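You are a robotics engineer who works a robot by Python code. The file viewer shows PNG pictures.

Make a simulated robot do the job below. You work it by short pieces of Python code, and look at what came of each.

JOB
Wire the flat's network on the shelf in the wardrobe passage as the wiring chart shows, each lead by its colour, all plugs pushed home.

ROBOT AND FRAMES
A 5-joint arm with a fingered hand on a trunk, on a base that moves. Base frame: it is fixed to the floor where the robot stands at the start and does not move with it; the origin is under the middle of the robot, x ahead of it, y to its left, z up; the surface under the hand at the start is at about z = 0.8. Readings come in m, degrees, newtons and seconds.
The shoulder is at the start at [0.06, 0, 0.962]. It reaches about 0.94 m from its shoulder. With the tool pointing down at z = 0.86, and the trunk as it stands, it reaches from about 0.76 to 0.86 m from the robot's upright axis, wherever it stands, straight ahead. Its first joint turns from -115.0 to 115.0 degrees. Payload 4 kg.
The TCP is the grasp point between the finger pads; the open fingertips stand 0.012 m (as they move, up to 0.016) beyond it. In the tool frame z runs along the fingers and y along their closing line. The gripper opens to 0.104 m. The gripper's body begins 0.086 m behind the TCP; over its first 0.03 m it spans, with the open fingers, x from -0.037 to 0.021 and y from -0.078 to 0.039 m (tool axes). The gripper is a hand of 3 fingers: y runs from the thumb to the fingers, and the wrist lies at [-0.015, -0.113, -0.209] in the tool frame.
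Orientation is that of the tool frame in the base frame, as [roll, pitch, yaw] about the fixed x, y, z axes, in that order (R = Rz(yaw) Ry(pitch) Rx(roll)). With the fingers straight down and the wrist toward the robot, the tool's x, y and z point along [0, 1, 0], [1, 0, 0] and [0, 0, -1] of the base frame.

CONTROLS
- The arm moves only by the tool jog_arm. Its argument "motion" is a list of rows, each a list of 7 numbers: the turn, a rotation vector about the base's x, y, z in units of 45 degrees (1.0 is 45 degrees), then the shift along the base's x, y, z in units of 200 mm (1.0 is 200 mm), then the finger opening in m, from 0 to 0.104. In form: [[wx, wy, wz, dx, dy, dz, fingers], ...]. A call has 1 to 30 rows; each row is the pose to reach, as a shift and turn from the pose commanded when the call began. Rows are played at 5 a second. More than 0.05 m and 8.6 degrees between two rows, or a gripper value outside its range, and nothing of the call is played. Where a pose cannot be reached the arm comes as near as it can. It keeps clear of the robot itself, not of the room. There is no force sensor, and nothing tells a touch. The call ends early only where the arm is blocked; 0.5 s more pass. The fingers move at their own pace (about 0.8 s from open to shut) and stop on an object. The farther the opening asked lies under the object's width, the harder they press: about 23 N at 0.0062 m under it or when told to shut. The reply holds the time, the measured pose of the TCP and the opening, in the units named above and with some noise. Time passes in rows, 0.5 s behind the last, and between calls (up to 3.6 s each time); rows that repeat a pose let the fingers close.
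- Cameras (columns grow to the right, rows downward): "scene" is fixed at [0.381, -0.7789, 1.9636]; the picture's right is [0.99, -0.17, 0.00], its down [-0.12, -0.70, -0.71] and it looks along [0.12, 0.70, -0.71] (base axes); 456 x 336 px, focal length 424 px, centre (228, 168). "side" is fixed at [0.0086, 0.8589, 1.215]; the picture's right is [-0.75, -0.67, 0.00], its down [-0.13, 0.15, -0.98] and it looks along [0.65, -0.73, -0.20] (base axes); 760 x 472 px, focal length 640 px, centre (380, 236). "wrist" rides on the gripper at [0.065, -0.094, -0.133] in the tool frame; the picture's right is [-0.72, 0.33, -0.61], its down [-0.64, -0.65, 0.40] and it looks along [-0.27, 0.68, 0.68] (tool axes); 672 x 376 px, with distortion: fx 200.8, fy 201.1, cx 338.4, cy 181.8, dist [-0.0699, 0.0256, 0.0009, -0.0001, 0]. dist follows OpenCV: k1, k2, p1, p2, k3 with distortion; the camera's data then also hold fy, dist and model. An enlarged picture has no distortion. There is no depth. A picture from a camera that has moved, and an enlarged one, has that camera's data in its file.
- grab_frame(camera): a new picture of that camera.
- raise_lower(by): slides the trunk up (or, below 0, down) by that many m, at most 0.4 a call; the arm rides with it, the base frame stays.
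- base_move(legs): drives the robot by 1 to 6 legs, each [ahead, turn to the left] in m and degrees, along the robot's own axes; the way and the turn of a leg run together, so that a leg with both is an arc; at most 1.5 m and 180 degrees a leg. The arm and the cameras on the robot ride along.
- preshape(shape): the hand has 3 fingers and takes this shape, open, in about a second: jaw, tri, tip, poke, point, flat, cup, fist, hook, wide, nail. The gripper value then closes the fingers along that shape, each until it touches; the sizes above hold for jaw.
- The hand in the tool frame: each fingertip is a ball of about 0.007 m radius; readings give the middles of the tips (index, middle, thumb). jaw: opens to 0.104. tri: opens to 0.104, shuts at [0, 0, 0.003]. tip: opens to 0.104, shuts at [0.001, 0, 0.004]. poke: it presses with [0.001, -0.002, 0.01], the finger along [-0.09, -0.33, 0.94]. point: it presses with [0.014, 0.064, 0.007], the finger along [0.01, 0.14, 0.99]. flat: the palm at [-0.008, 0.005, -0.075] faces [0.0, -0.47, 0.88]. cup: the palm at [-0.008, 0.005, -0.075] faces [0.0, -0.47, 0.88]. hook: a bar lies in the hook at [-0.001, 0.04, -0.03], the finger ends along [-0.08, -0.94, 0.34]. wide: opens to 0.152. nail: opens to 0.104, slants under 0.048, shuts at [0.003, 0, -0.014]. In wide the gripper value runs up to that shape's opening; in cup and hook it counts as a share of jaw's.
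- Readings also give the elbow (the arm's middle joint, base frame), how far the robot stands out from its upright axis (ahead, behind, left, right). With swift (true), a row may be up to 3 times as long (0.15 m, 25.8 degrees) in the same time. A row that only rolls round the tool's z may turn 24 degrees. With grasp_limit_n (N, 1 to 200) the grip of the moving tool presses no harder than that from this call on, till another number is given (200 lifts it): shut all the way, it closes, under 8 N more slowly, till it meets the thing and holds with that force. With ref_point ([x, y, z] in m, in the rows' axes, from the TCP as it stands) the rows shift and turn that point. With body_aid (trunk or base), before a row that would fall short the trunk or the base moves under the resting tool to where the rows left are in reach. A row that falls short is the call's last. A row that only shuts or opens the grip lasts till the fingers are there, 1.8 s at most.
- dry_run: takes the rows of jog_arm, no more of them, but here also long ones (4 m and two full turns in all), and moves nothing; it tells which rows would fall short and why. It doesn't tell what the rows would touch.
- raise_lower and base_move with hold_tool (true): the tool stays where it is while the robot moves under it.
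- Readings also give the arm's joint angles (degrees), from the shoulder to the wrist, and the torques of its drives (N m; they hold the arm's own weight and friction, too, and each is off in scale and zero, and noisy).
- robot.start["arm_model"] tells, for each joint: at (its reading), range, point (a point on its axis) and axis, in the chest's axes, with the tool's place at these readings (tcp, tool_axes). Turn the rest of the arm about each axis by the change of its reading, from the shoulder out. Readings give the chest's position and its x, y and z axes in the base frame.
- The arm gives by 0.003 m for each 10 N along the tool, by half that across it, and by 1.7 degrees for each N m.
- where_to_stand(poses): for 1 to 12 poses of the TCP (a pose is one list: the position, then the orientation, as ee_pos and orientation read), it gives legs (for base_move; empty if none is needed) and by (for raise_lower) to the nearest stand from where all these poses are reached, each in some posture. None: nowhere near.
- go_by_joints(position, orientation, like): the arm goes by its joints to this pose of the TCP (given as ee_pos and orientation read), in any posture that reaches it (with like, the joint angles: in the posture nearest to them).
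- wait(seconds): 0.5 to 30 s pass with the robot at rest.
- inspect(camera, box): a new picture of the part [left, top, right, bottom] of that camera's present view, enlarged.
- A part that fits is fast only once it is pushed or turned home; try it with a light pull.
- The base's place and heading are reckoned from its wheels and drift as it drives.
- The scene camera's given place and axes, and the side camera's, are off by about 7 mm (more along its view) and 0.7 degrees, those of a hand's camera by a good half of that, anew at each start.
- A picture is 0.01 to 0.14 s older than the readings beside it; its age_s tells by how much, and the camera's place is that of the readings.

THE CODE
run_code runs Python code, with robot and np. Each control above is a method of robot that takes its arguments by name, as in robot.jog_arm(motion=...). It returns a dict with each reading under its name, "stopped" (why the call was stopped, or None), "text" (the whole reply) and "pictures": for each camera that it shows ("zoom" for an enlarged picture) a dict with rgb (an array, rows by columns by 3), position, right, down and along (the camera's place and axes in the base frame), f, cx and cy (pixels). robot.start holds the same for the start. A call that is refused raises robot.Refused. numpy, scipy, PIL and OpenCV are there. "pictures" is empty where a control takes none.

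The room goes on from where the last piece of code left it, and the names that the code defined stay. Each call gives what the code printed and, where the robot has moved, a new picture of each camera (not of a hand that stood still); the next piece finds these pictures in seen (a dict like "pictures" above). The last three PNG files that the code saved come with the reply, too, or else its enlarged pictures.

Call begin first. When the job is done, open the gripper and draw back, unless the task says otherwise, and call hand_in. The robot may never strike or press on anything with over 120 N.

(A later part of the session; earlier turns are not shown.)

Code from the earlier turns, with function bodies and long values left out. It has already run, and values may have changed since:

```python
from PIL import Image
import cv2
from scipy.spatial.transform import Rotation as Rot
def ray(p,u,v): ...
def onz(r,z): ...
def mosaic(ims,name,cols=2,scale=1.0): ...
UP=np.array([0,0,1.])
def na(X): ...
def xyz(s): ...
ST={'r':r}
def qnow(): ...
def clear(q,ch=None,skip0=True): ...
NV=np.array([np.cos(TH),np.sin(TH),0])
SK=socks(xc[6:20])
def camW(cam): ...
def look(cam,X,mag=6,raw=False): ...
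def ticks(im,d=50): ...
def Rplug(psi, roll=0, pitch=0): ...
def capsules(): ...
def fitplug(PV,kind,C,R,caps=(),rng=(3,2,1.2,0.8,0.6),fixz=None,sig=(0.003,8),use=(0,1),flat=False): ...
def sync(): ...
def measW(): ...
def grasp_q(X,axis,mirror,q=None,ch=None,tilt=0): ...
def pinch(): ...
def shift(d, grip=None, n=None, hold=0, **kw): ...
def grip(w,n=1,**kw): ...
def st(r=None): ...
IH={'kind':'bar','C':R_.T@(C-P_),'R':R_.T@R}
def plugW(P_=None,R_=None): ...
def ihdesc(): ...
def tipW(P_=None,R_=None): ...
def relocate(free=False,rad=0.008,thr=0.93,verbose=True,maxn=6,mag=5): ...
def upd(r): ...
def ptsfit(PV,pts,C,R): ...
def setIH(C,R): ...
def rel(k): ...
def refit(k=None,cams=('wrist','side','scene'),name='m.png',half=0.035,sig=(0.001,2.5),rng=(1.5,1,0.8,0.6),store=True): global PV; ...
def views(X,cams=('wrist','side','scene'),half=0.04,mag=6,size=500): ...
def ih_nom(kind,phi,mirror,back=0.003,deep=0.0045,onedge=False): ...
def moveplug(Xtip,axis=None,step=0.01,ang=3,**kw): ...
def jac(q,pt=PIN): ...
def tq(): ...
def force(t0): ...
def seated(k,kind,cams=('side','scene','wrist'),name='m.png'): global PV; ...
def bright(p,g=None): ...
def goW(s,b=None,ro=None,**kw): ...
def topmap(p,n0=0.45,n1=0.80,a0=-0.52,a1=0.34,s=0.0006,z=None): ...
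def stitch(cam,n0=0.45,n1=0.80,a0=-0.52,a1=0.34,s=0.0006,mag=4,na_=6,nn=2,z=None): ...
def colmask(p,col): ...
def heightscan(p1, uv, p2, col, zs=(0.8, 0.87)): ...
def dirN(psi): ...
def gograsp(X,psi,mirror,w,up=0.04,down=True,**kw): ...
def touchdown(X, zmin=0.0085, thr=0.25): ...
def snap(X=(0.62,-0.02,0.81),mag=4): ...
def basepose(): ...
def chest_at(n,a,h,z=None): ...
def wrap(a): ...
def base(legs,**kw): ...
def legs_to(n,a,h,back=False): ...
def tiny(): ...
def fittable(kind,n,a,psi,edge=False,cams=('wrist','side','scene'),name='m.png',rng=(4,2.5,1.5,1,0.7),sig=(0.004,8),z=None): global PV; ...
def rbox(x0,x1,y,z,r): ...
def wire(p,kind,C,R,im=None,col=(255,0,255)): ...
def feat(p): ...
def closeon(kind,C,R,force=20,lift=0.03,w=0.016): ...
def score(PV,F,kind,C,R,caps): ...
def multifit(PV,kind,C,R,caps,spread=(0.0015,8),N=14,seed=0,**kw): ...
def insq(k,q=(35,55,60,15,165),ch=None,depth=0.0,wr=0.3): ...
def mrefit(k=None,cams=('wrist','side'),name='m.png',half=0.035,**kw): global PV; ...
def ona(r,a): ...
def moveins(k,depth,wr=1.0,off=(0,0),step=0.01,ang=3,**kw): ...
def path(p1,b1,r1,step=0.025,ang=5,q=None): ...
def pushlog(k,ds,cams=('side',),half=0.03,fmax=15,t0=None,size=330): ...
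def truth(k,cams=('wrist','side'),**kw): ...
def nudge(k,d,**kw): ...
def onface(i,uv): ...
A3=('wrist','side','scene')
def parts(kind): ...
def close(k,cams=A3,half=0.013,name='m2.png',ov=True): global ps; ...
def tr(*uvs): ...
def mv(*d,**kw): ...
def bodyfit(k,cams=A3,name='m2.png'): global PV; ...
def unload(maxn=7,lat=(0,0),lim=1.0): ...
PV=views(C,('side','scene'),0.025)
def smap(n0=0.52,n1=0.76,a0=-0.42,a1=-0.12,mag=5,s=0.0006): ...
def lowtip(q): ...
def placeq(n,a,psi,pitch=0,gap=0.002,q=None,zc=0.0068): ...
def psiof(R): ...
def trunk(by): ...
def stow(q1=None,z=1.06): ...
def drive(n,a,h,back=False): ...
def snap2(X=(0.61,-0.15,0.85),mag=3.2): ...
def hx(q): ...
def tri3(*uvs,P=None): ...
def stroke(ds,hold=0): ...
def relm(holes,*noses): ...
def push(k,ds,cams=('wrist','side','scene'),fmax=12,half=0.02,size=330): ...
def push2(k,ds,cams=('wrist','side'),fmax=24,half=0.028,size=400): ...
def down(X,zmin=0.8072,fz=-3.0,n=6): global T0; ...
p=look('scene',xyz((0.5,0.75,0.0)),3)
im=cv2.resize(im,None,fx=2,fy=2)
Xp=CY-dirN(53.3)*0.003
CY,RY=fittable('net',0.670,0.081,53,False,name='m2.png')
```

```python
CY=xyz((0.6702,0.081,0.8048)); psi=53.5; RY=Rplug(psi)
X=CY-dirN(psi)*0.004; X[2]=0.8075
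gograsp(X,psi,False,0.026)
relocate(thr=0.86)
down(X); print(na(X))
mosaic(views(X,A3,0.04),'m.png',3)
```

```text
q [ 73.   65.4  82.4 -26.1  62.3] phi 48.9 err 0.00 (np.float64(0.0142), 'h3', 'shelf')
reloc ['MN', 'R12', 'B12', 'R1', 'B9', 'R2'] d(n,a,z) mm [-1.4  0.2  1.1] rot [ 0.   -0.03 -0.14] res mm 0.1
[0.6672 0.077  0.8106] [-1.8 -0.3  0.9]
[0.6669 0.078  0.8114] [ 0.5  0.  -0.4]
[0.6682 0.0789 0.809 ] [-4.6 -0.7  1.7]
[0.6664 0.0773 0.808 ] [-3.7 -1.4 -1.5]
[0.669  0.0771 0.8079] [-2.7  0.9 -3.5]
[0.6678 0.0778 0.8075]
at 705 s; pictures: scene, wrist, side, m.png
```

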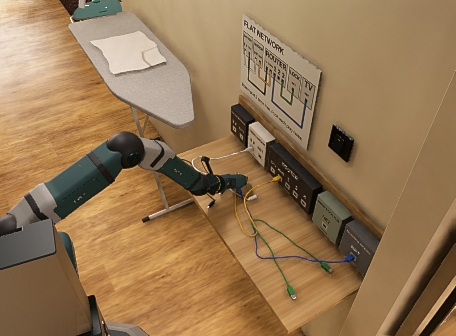

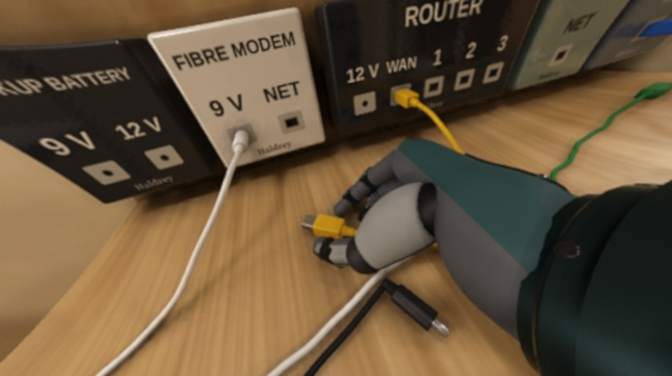

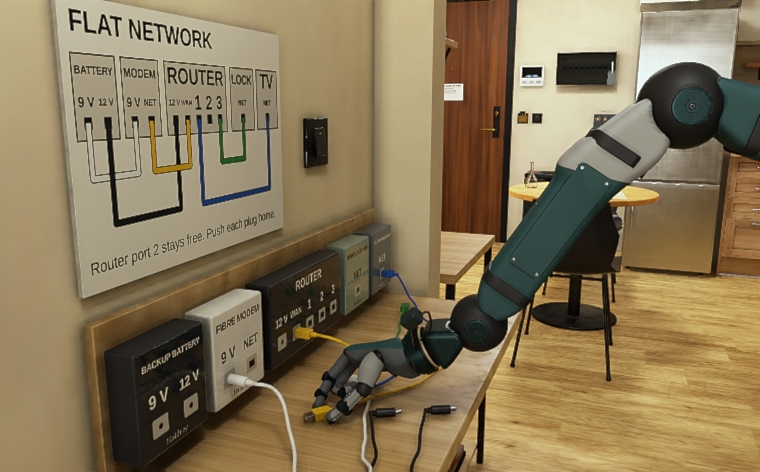

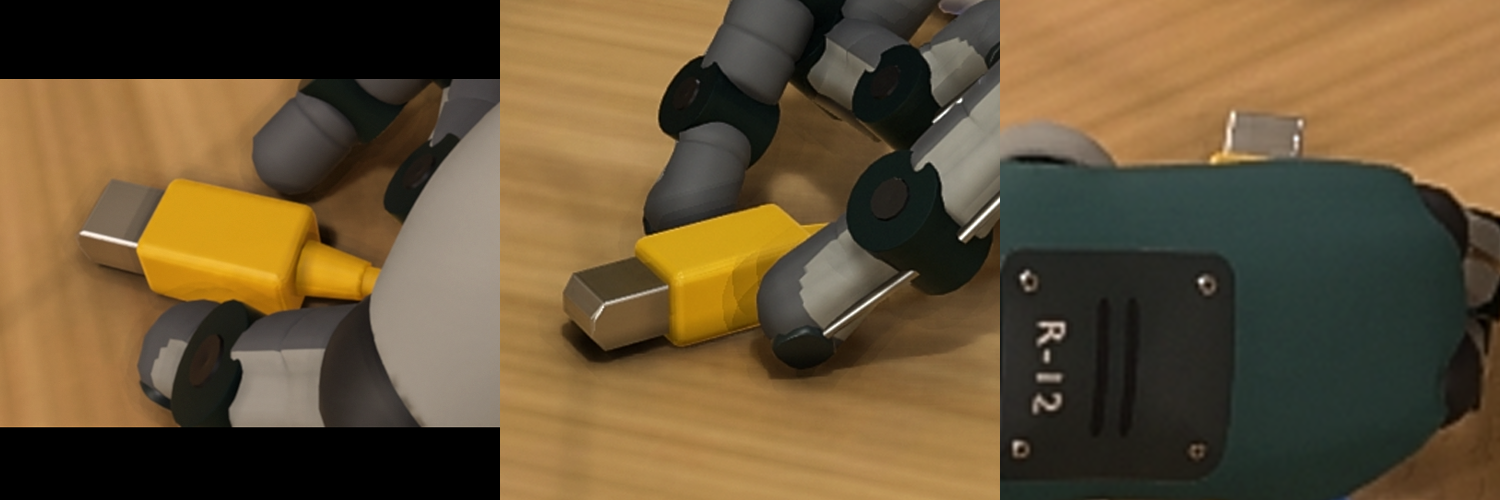

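```python
shift(UP*0.0004); closeon('net',CY,RY,force=12,lift=0.03,w=0.019)
grip(0.0,grasp_limit_n=20); st()
refit(); print(ihdesc())
```

```text
n,a,z [0.6702 0.081  0.8048] psi 53.5 pitch 0.0 roll 0.0 | in hand: C [-0.2 -1.   9.2] phi 48.9 skew -0.1
pinch [0.6679 0.0787 0.807 ] w 0.0173 tips [[0.8, 11.1, 3.8], [0.8, -14.5, 1.3]] tq [ -0.21 -13.97  -5.41  -0.46  -0.16] 
pinch [0.6694 0.0769 0.837 ] w 0.0162 tips [[0.8, 11.1, 3.8], [0.8, -15.9, 2.5]] tq [ -0.24 -15.08  -6.96  -1.06  -0.01] 
pinch [0.6695 0.0771 0.8369] w 0.0149 tips [[1.6, 12.1, 3.2], [1.0, -14.0, 2.7]] tq [ -0.19 -15.42  -7.09  -1.16  -0.04] 
n,a,z [0.6714 0.0799 0.8333] psi 54.5 pitch -1.9 roll -4.0 | in hand: C [-0.4 -0.1  9.5] phi 47.0 skew -1.1
in hand: C [-0.4 -0.1  9.5] phi 47.0 skew -1.1
at 709 s; pictures: scene, wrist, side, m.png
```

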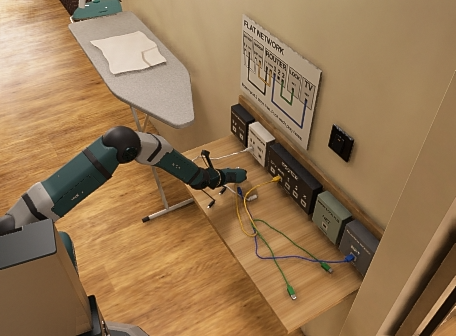

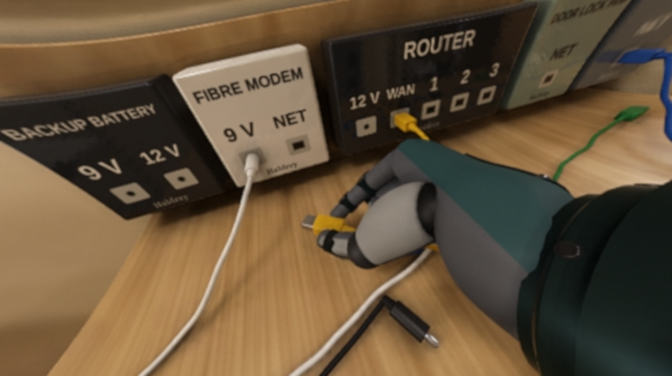

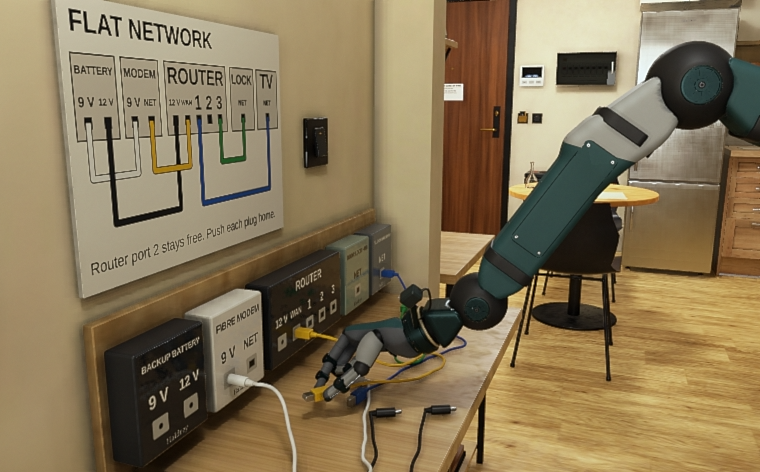

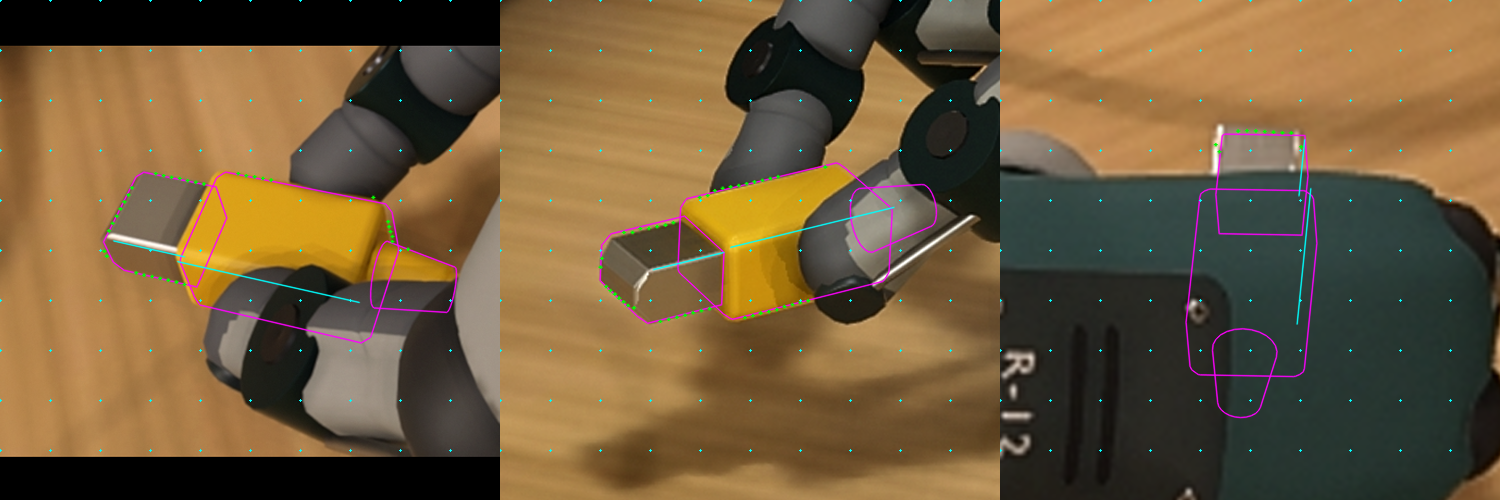

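```python
def carry(dist,turn,H,step=0.085,astep=7,reloc=True):
    # base move in short pieces with the hand kept near H (shelf coords)
    N=int(max(1,np.ceil(abs(dist)/step),np.ceil(abs(turn)/astep))); H=xyz(H)
    for i in range(N):
        n,a,h=basepose(); B=xyz((n,a,0)); r_=H-B; r_[2]=0
        dv=dirN(h)*dist/N+np.cross(UP,r_)*np.radians(turn/N)
        shift(H-dv/2-pinch(),n=max(2,int(np.linalg.norm(H-dv/2-pinch())/0.015)))
        r=upd(robot.base_move(legs=[[float(dist/N),float(turn/N)]])); sync()
        if r['stopped']: print('!! base',r['stopped']); return
    shift(H-pinch(),n=3)
    if reloc: relocate(thr=0.86,free=True,rad=0.02,mag=3.5); relocate(thr=0.86,verbose=False)
    print('base',np.round(basepose(),3),'q',qnow(),'w',ST['r']['width'])
shift(xyz((0.665,0.05,0.90))-pinch(),n=6)
carry(0.48,0,(0.665,0.04,0.90))
snap2((0.63,-0.02,0.85),2.6)
```

```text
Traceback (most recent call last):
  File "code183", line 14, in <module>
    carry(0.48,0,(0.665,0.04,0.90))
    ~~~~~^^^^^^^^^^^^^^^^^^^^^^^^^^
  File "code183", line 10, in carry
    shift(H-pinch(),n=3)
    ~~~~~^^^^^^^^^^^^^^^
  File "code23", line 5, in shift
    r=playq(path(FK(q)[0]+d,beta(q),q[4],st),grip,hold=hold,**kw); sync(); return r
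            ~~~~^^^^^^^^^^^^^^^^^^^^^^^^^^^^
  File "code70", line 6, in path
    if e>1e-4: raise Exception('unreachable %s %s'%(qe,e))
               ^^^^^^^^^^^^^^^^^^^^^^^^^^^^^^^^^^^^^^^^^^^
Exception: unreachable [112.      54.1555  86.458  -19.0135  62.1   ] 0.022756420015876425
at 728 s; pictures: scene, wrist, side
```

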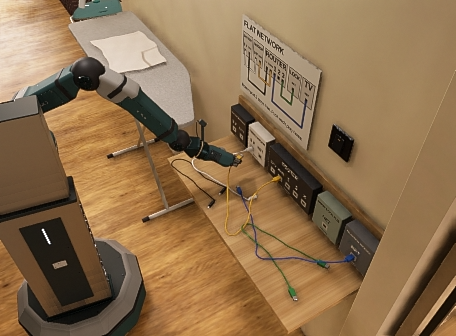

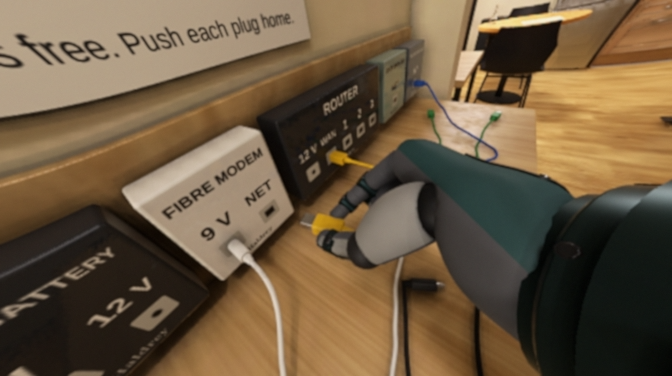

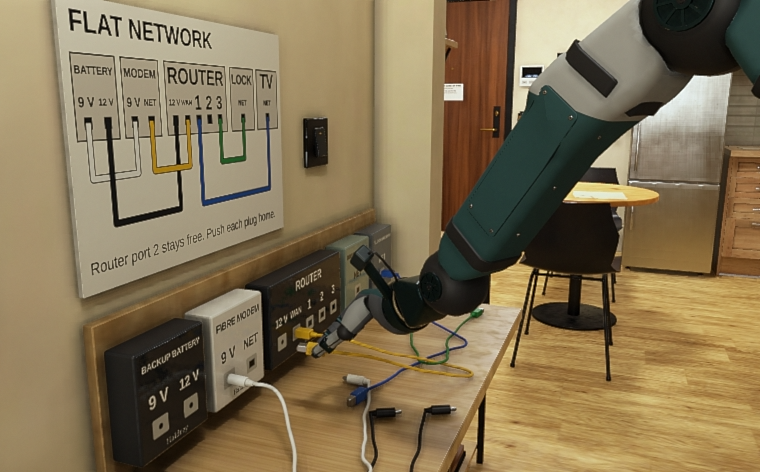

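```python
relocate(thr=0.86,free=True,rad=0.02,mag=3.5); print(basepose(),qnow())
n,a,h=basepose(); g=np.degrees(np.arctan2(0.60-a,0.115-n)); print(g,np.hypot(0.60-a,0.115-n))
carry(0,g-h,(0.675,0.06,0.90))
snap2((0.60,-0.05,0.85),2.4)
```

```text
reloc ['B12', 'MN', 'R12', 'R1', 'R2', 'R3'] d(n,a,z) mm [-1.2  0.5 -0.9] rot [-0.01  0.02  0.14] res mm 0.06
[-0.0014  0.3491 81.5162] [110.7  52.5  90.  -20.9  62.1]
65.1071350965383 0.27657617890682046
reloc ['MN', 'B12', 'R12', 'R1', 'R2', 'R3'] d(n,a,z) mm [ 0.6 -1.7  0.3] rot [ 0.05  0.02 -0.2 ] res mm 0.02
base [-0.     0.349 64.872] q [ 96.   51.8  91.2 -21.4  62.5] w 0.0145
at 737 s; pictures: scene, wrist, side, m.png
```

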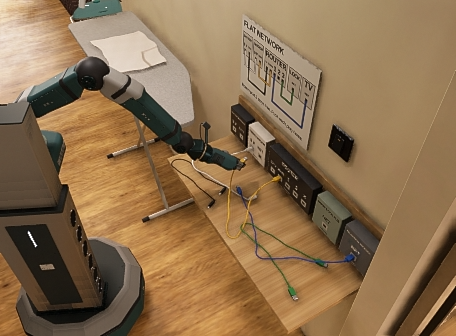

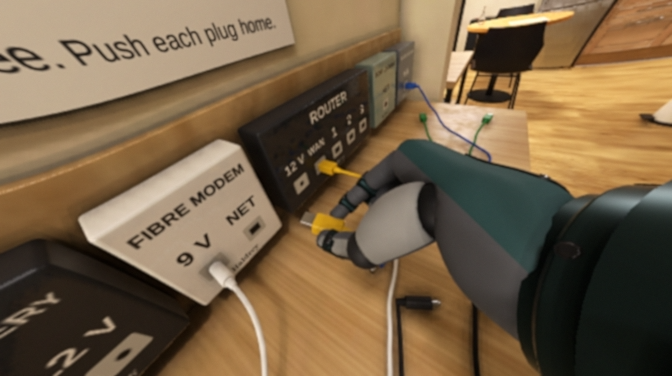

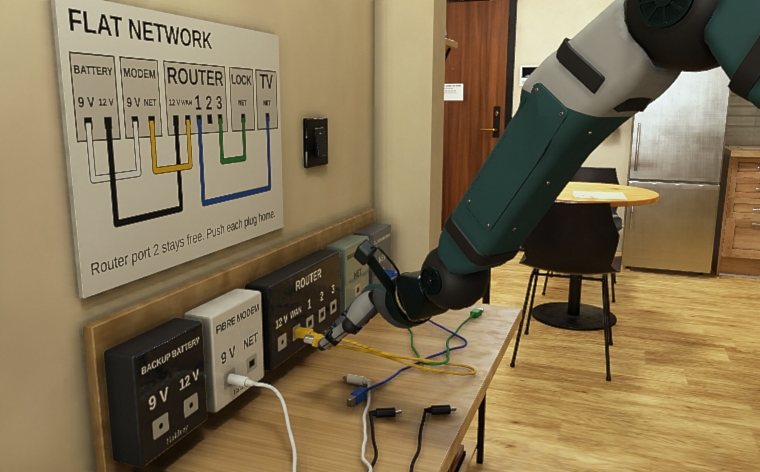

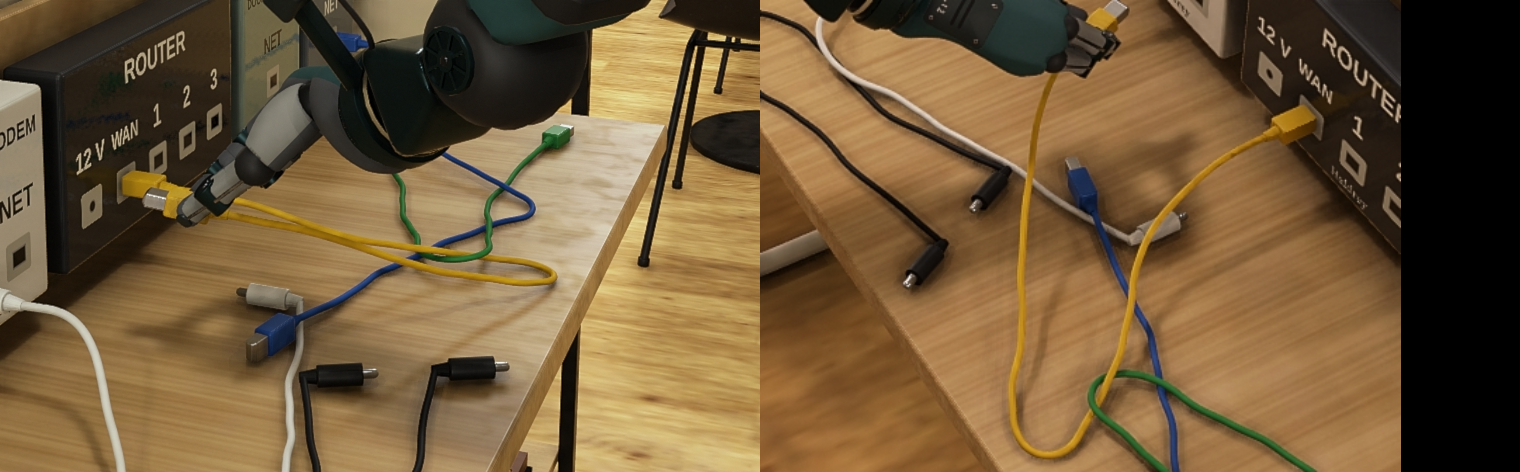

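```python
n,a,h=basepose()
for b in (0.22,0.25,0.28):
    n2,a2=n+b*np.cos(np.radians(h)),a+b*np.sin(np.radians(h)); ch2=chest_at(n2,a2,h)
    q,eu,e=insq('MN',(105,60,60,10,60),ch2,0.013,1.0); q2,_,e2=insq('MN',q,ch2,-0.04,1.0); print('MN',b,round(n2,3),round(a2,3),q.round(0),q2.round(0),eu,round(e,2),clear(q,ch2),'foot',round(np.hypot(0.431-n2,0.711-a2),3))
```

```text
MN 0.22 0.093 0.548 [107.  69.  60.  -3.  66.] [109.  62.  74. -10.  64.] [ 1.2 -1.1  2.2] 0.15 (np.float64(0.0323), 'h1', 'dev') foot 0.375
MN 0.25 0.106 0.575 [109.  70.  57.  -1.  65.] [111.  63.  71.  -9.  63.] [ 0.5 -0.5  0.9] 0.06 (np.float64(0.0327), 'h1', 'dev') foot 0.352
MN 0.28 0.119 0.603 [110.  72.  53.   1.  64.] [112.  64.  68.  -7.  65.] [-0.2  0.2 -0.3] 0.02 (np.float64(0.033), 'h1', 'dev') foot 0.331
at 737 s; pictures: none, as the robot has not moved
```

```python
carry(0.26,0,(0.675,0.088,0.905),step=0.07)
carry(0,-4,(0.68,0.085,0.905))
q,eu,e=insq('MN',qnow(),None,-0.04,1.0); print(q.round(1),eu,e,clear(q))
moveins('MN',-0.04,step=0.01)
moveins('MN',-0.018)
relocate(thr=0.86); refit('MN'); print(ihdesc())
```

```text
Traceback (most recent call last):
  File "code186", line 1, in <module>
    carry(0.26,0,(0.675,0.088,0.905),step=0.07)
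    ~~~~~^^^^^^^^^^^^^^^^^^^^^^^^^^^^^^^^^^^^^^
  File "code183", line 10, in carry
    shift(H-pinch(),n=3)
    ~~~~~^^^^^^^^^^^^^^^
  File "code23", line 5, in shift
    r=playq(path(FK(q)[0]+d,beta(q),q[4],st),grip,hold=hold,**kw); sync(); return r
            ~~~~^^^^^^^^^^^^^^^^^^^^^^^^^^^^
  File "code70", line 6, in path
    if e>1e-4: raise Exception('unreachable %s %s'%(qe,e))
               ^^^^^^^^^^^^^^^^^^^^^^^^^^^^^^^^^^^^^^^^^^^
Exception: unreachable [112.      55.9376  81.0391 -15.1767  62.3   ] 0.021035890751249696
at 748 s; pictures: scene, wrist, side
```

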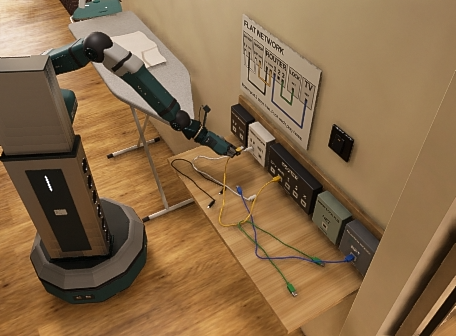

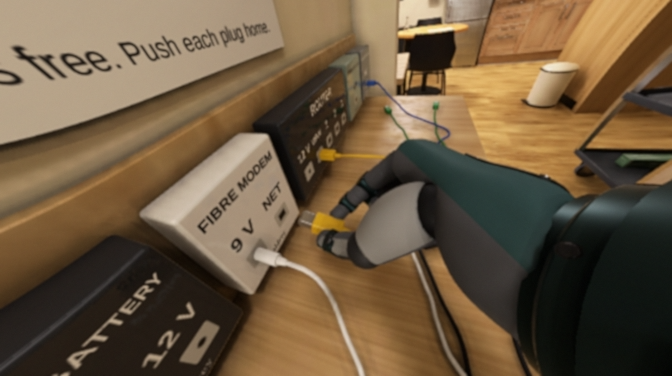

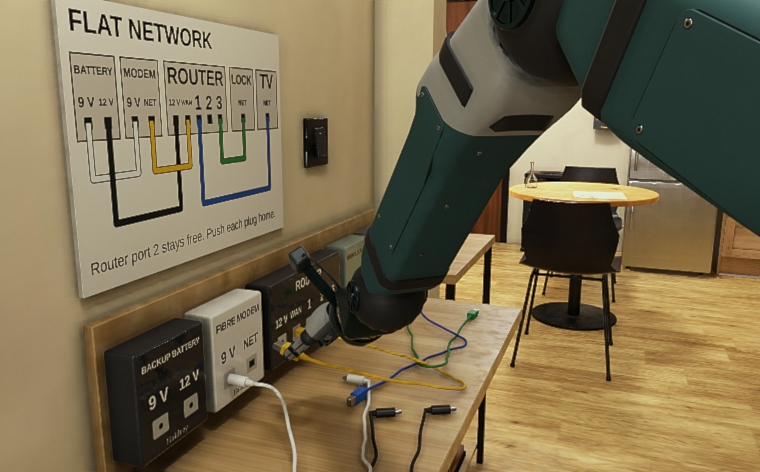

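```python
relocate(thr=0.86,free=True,rad=0.02,mag=3.5); print(basepose(),qnow(),na(pinch()))
base([[0,-5]]); st()
relocate(thr=0.86,free=True,rad=0.02,mag=3.5); relocate(thr=0.86)
q,eu,e=insq('MN',qnow(),None,-0.04,1.0); print(q.round(1),eu,e,clear(q))
moveins('MN',-0.04,step=0.01)
moveins('MN',-0.018)
relocate(thr=0.86); refit('MN'); print(ihdesc())
```

```text
reloc ['B12', 'MN', 'R12', 'R1', 'R2', 'R3'] d(n,a,z) mm [-0.5 -1.   0.5] rot [ 0.02 -0.   -0.04] res mm 0.05
[ 0.1117  0.5871 64.829 ] [111.3  54.7  83.8 -16.7  62.3] [0.6897 0.1151 0.905 ]
base [ 0.112  0.587 59.779] dt 2.4  []
pinch [0.6469 0.0665 0.9054] w 0.0143 tips [[1.3, 11.1, 3.2], [1.0, -14.7, 2.5]] tq [ -0.04 -15.28  -7.61  -1.19  -0.03] 
reloc ['MN', 'R12', 'R1', 'R2', 'R3', 'LK'] d(n,a,z) mm [-1.  -1.2 -0.9] rot [0.03 0.03 0.02] res mm 0.04
reloc ['MN', 'R12', 'R1', 'R2', 'R3', 'LK'] d(n,a,z) mm [ 0.2 -0.  -0.2] rot [-0.01  0.   -0.02] res mm 0.08
[107.   62.5  72.2  -8.8  62.7] [-0.7  0.7 -1.4] 0.10114928912598686 (np.float64(0.0743), 'h3', 'shelf')
reloc ['MN', 'R12', 'R1', 'R2', 'R3'] d(n,a,z) mm [-0.3 -0.1  1.1] rot [-0.04 -0.03 -0.05] res mm 0.08
n,a,z [0.732  0.0851 0.8631] psi -4.7 pitch -0.2 roll 1.6 | in hand: C [ 0.9  1.1 11.7] phi 46.2 skew 2.8
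tip-socket mm [-16.8  -2.9  -0.6] psi -4.7 pitch -0.2 roll 1.6 w 0.0143 tq [  0.11 -16.35  -8.1   -1.02   0.08] tips [[1.3, 11.1, 3.2], [1.0, -14.7, 2.5]]
in hand: C [ 0.9  1.1 11.7] phi 46.2 skew 2.8
at 754 s; pictures: scene, wrist, side, m.png
```

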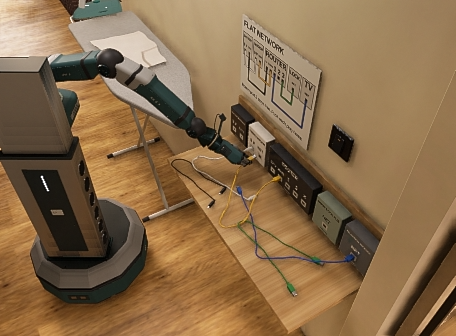

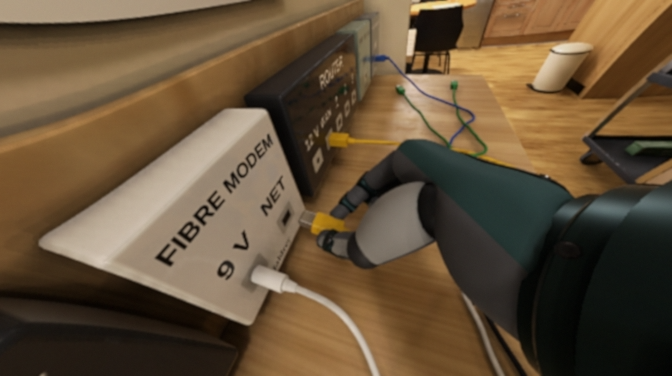

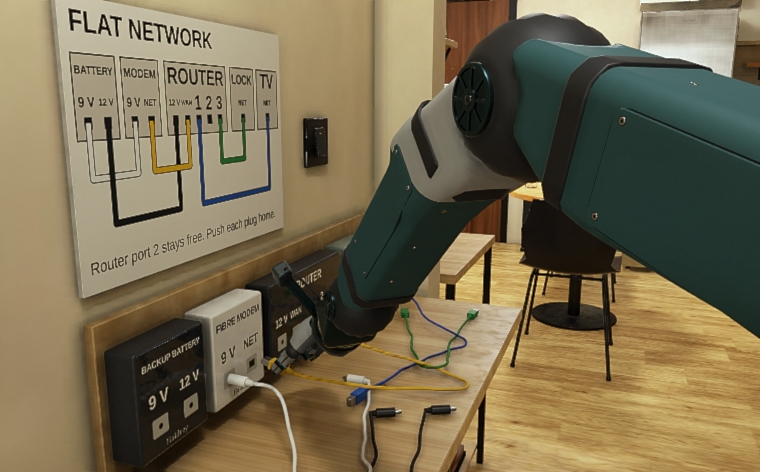

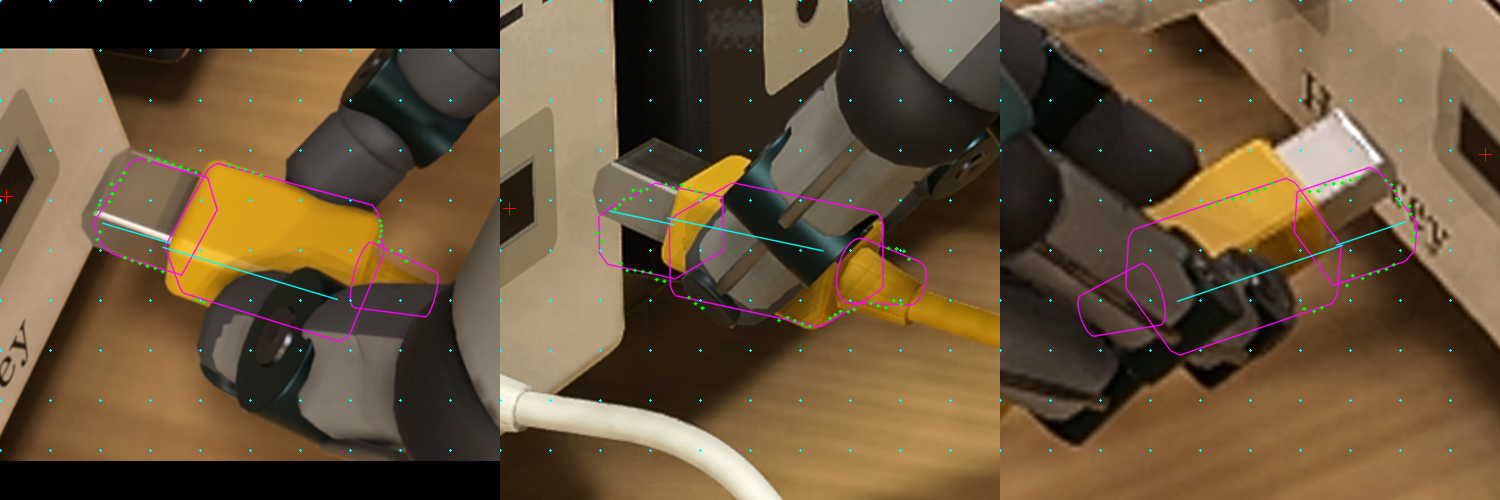

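```python
IHY=dict(kind='net',C=np.array([-0.0004,-0.0001,0.0095]),R=None)
def pitchfit(k,phis=(25,30,35,40,45),mirror=False,cams=A3,piv=np.array([0.001,-0.0012,0.0045]),C0=None,phi0=47):
    global PV
    PV=views(pinch()+NV*0.008,cams,0.035); P_,R_=measW(); res=[]; caps=capsules()
    for ph in phis:
        ih_nom('net',ph,mirror); Ry=Rot.from_euler('y',(phi0-ph)*(-1 if mirror else 1),degrees=True).as_matrix(); IH['C']=piv+Ry@(C0-piv)
        C,R=plugW(); C,R,ims=fitplug(PV,'net',C,R,caps,rng=(2,1.3,0.8,0.6),sig=(0.0015,4),use=(0,1,2))
        s=score(PV,[feat(p) for p in PV],'net',C,R,caps); res.append((s,C,R,ims)); 
    print([round(float(r[0]),3) for r in res]); s,C,R,ims=max(res,key=lambda r:r[0]); setIH(C,R); rel(k); mosaic(ims,'m.png',3)
pitchfit('MN',C0=IHY['C'])
```

```text
[0.707, 0.707, 0.707, 0.531, 0.496]
n,a,z [0.7305 0.0878 0.8662] psi -1.0 pitch -14.4 roll -177.3 | in hand: C [ 2.  -1.8  8.4] phi 32.2 skew -1.8
tip-socket mm [-19.1   1.5   8.9] psi -1.0 pitch -14.4 roll -177.3 w 0.0143 tq [  0.11 -16.35  -8.1   -1.02   0.08] tips [[1.3, 11.1, 3.2], [1.0, -14.7, 2.5]]
at 754 s; pictures: m.png
```

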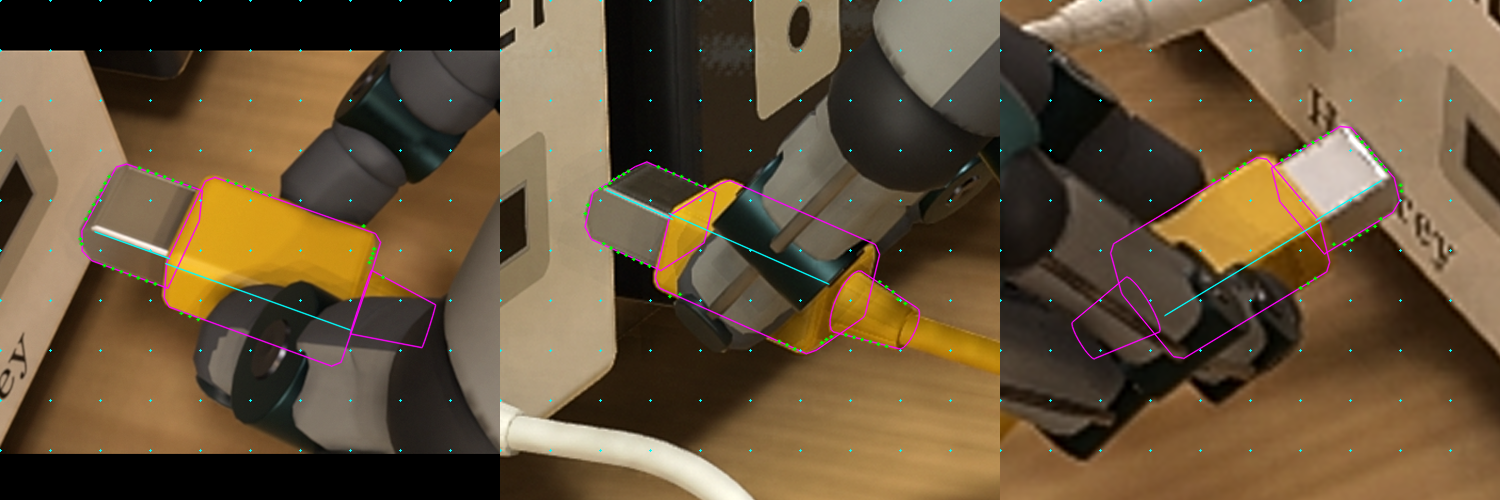

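```python
T0=tq()
e=SK['MN']-NV*0.004-UP*0.001-tipW(); shift(e,n=5)
relocate(thr=0.86,verbose=False); refit('MN',sig=(0.001,3))
close('MN',half=0.016)
```

```text
n,a,z [0.7467 0.0867 0.8576] psi -0.1 pitch -14.0 roll -176.6 | in hand: C [ 2.6 -2.   8.4] phi 32.7 skew -2.0
tip-socket mm [-2.7  0.7  0.1] psi -0.1 pitch -14.0 roll -176.6 w 0.0143 tq [ -0.61 -16.67  -8.64  -1.06   0.01] tips [[1.3, 11.1, 3.2], [1.0, -14.7, 2.5]]
tip-socket mm [-2.8  0.7  0.1] psi -0.1 pitch -14.0 roll -176.6 w 0.0143 tq [ -0.61 -16.67  -8.64  -1.06   0.01] tips [[1.3, 11.1, 3.2], [1.0, -14.7, 2.5]]
   F [0.1 1.1 0.6]
at 756 s; pictures: scene, wrist, side, m.png, m2.png
```

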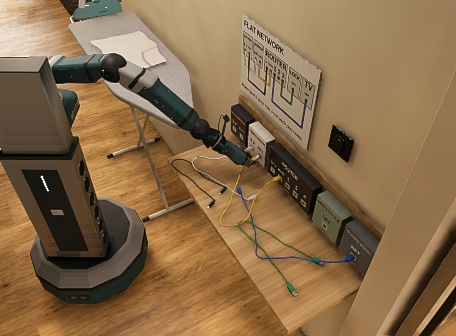

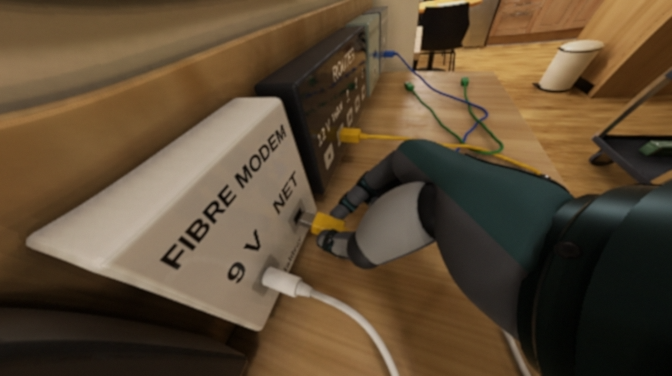

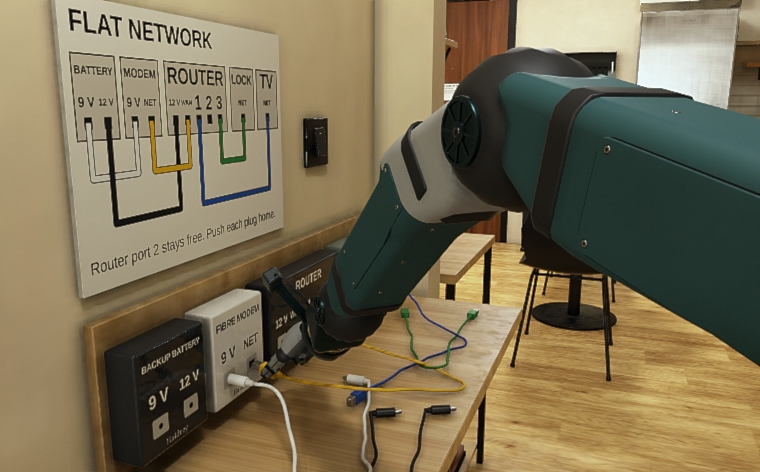

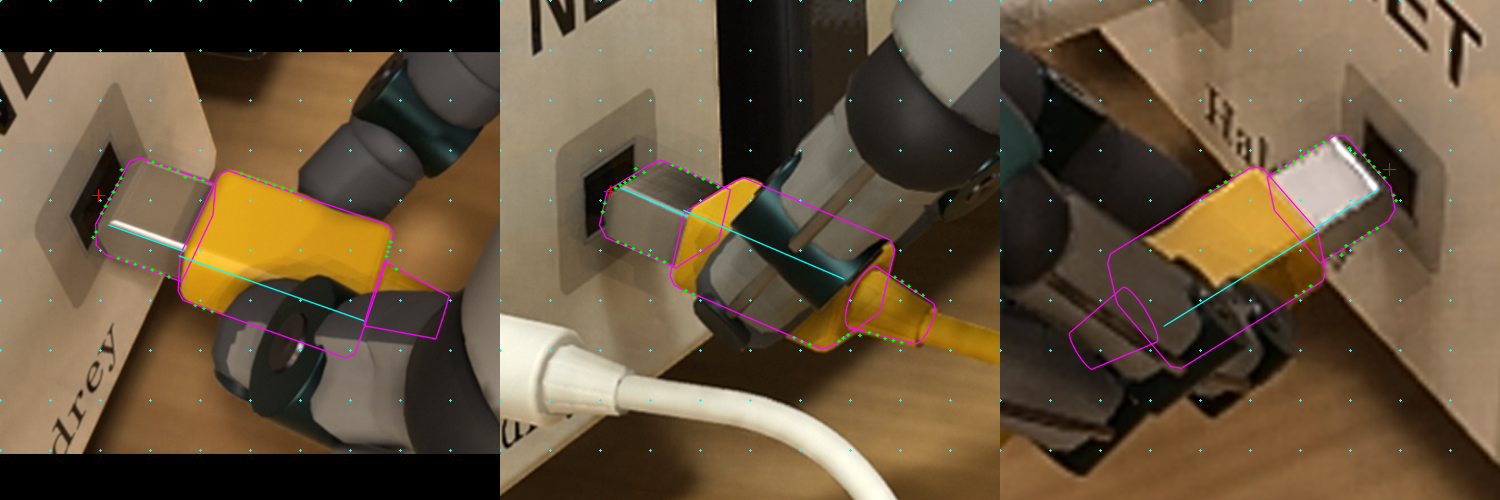

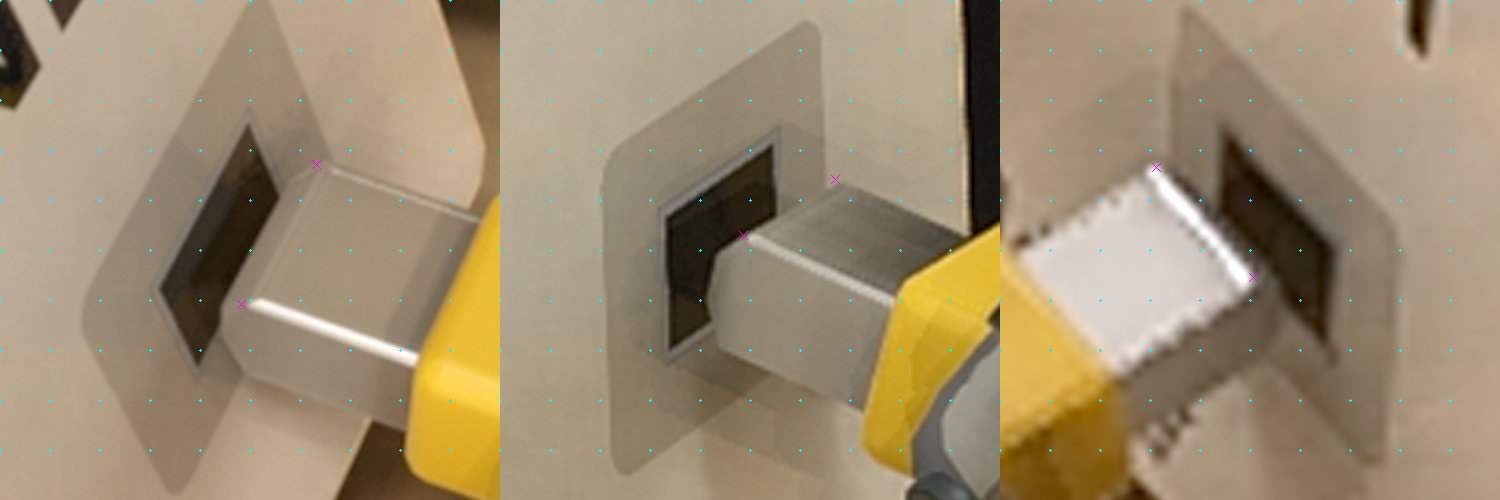

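```python
m=relm([dict(TL=(155,290),TR=(249,117),BL=(198,380)),dict(TL=(158,207),TR=(280,125),BL=(165,367)),dict(TL=(215,118),TR=(340,243),BR=(333,362))],
     [(250,302),(250,235),(150,170)],[(328,168),(340,182),(250,283)])
# chamfer start should be 3.9 above the axis there; want axis at the mouth ~ -0.2
push('MN',[(3.0,-m[1],3.3-m[2]),(2.5,0,0.8)],fmax=4)
```

```text
offs [[-2.0, 0.0], [1.0, -4.0], [2.0, 11.0]]
offs [[-6.0, -11.0], [5.0, -17.0], [-5.0, 17.0]]
offs [[-8.0, -9.0], [3.0, -6.0], [4.0, 10.0]]
[-5.93  5.83  3.89] [0.24 0.22 0.12]
[-5.73 -5.36  2.93] [0.15 0.11 0.12]
mean [-5.83  0.23  3.41]
[ 0.   1.7 -0.5] F [-0.   1.   0.8] w 0.0143
[1.9 1.1 1.9] F [0.3 0.8 1.2] w 0.0143
at 758 s; pictures: scene, wrist, side, m.png
```

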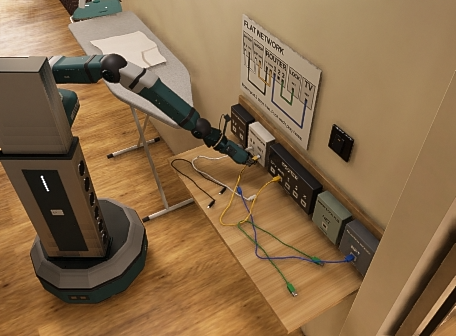

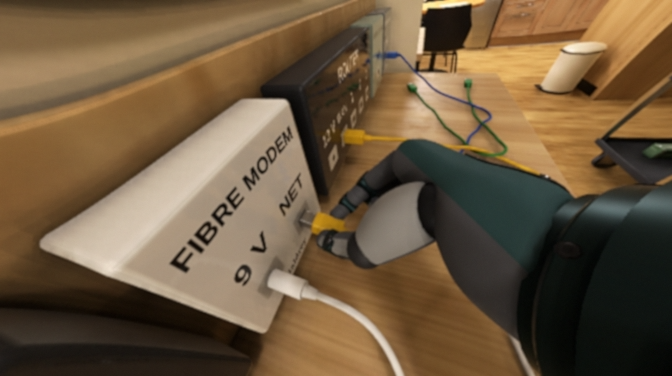

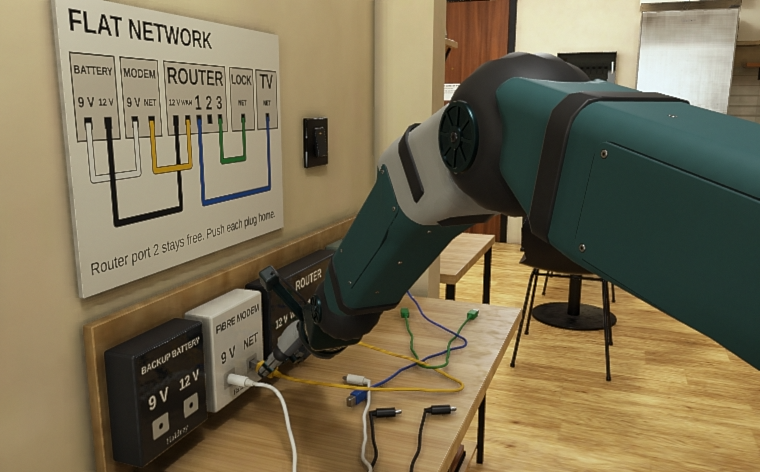

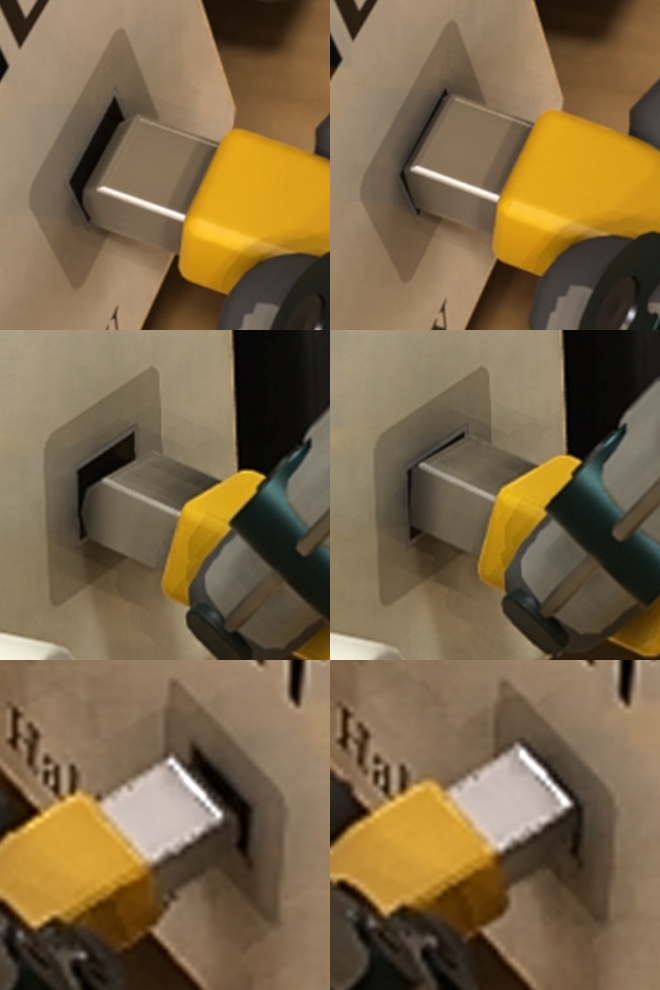

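```python
print(na(pinch()-SK['MN'])*1000)
push2('MN',[(2,0,0.3),(1.2,0,2.2),(1.2,0,2.2),(1.5,0,1.5)],fmax=8,half=0.026)
```

```text
[-27.9687  -0.9501  -3.6628]
[-26.4  -2.1  -4.1] F [3.7 0.7 0.9] w 0.0136
[-26.1  -3.1  -1. ] F [6.  0.5 0.9] w 0.0124
[-26.9  -1.3   0.8] F [7.5 0.3 0.8] w 0.0121
[-25.1  -1.8   1. ] F [6.8 0.7 1.1] w 0.012
at 761 s; pictures: scene, wrist, side, m.png
```

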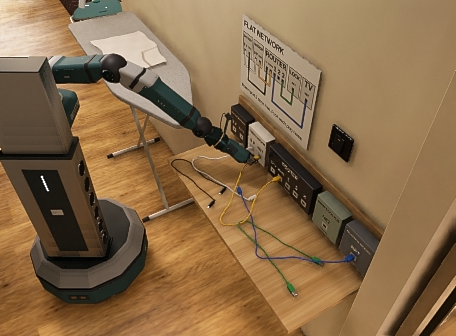

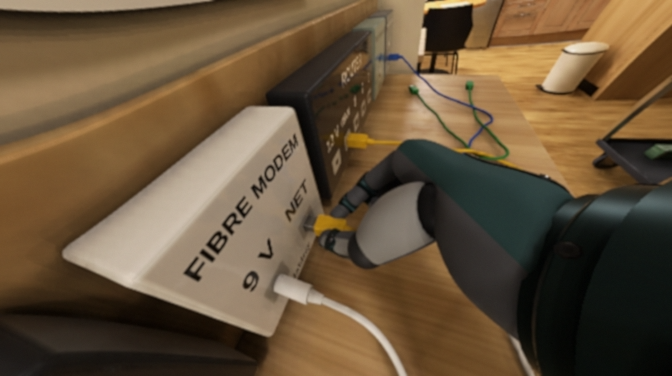

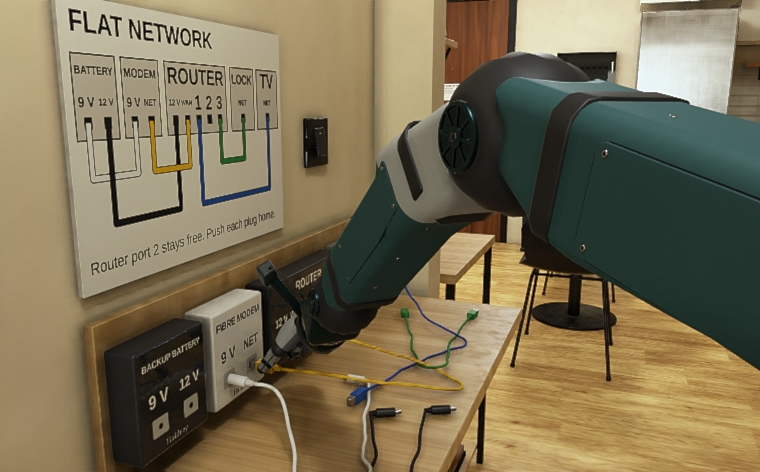

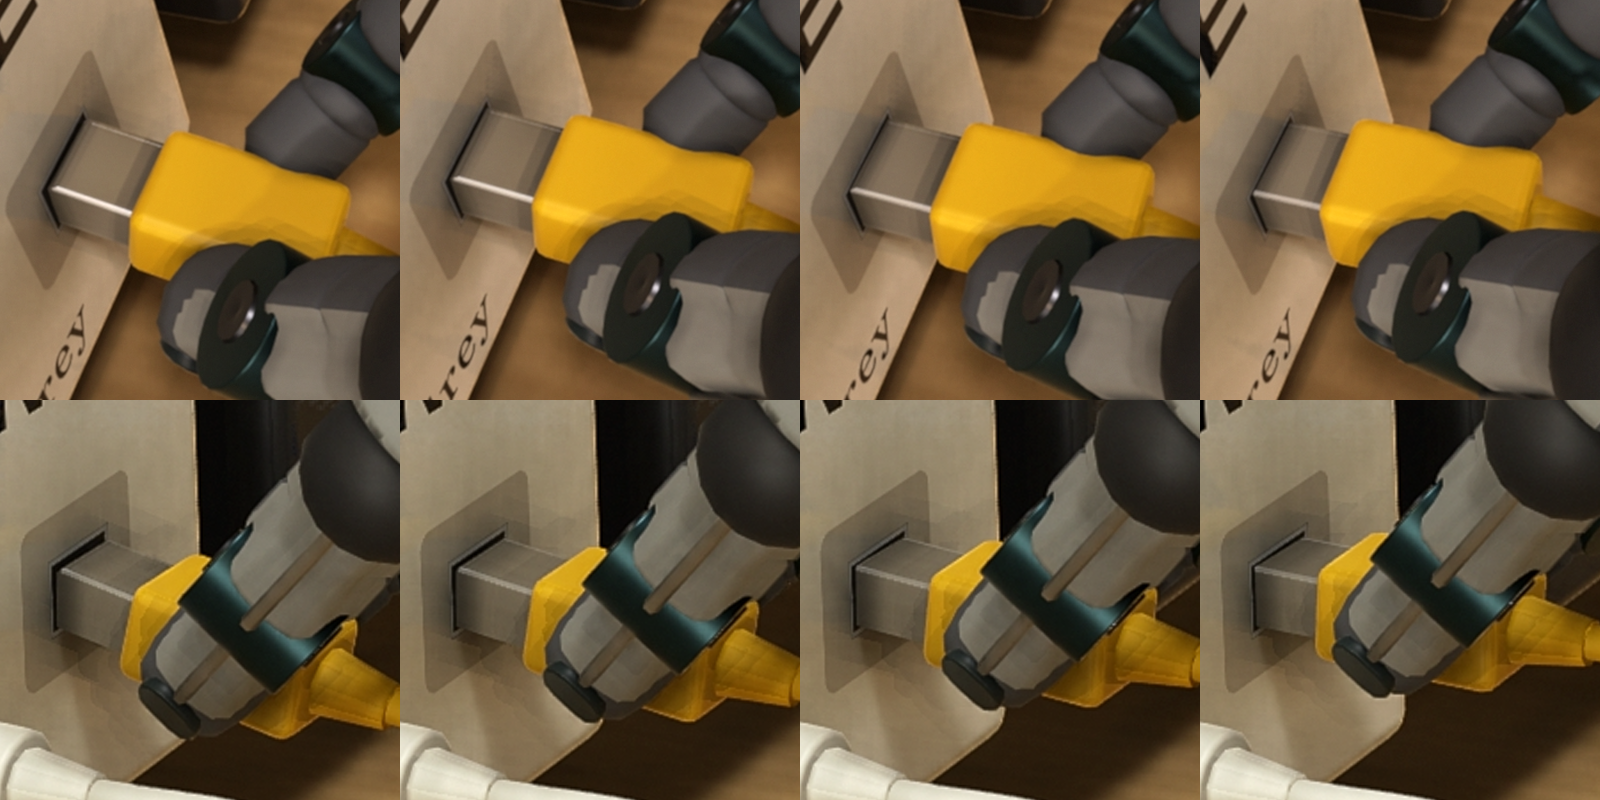

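```python
ps=views(SK['MN']-NV*0.004,A3,0.014,size=600); mosaic([ticks(np.asarray(p['rgb']).copy()) for p in ps],'m2.png',3)
ih_nom('net',45,False); IH['C']=np.array([0.0005,-0.002,0.009]); bodyfit('MN',name='m.png')
```

```text
n,a,z [0.7533 0.0845 0.862 ] psi 2.6 pitch -3.5 roll -174.3 | in hand: C [ 0.  -0.5  8.9] phi 43.2 skew -3.5
gap to face mm 8.4 centre off [-1.4 -1.8]
at 761 s; pictures: m2.png, m.png
```

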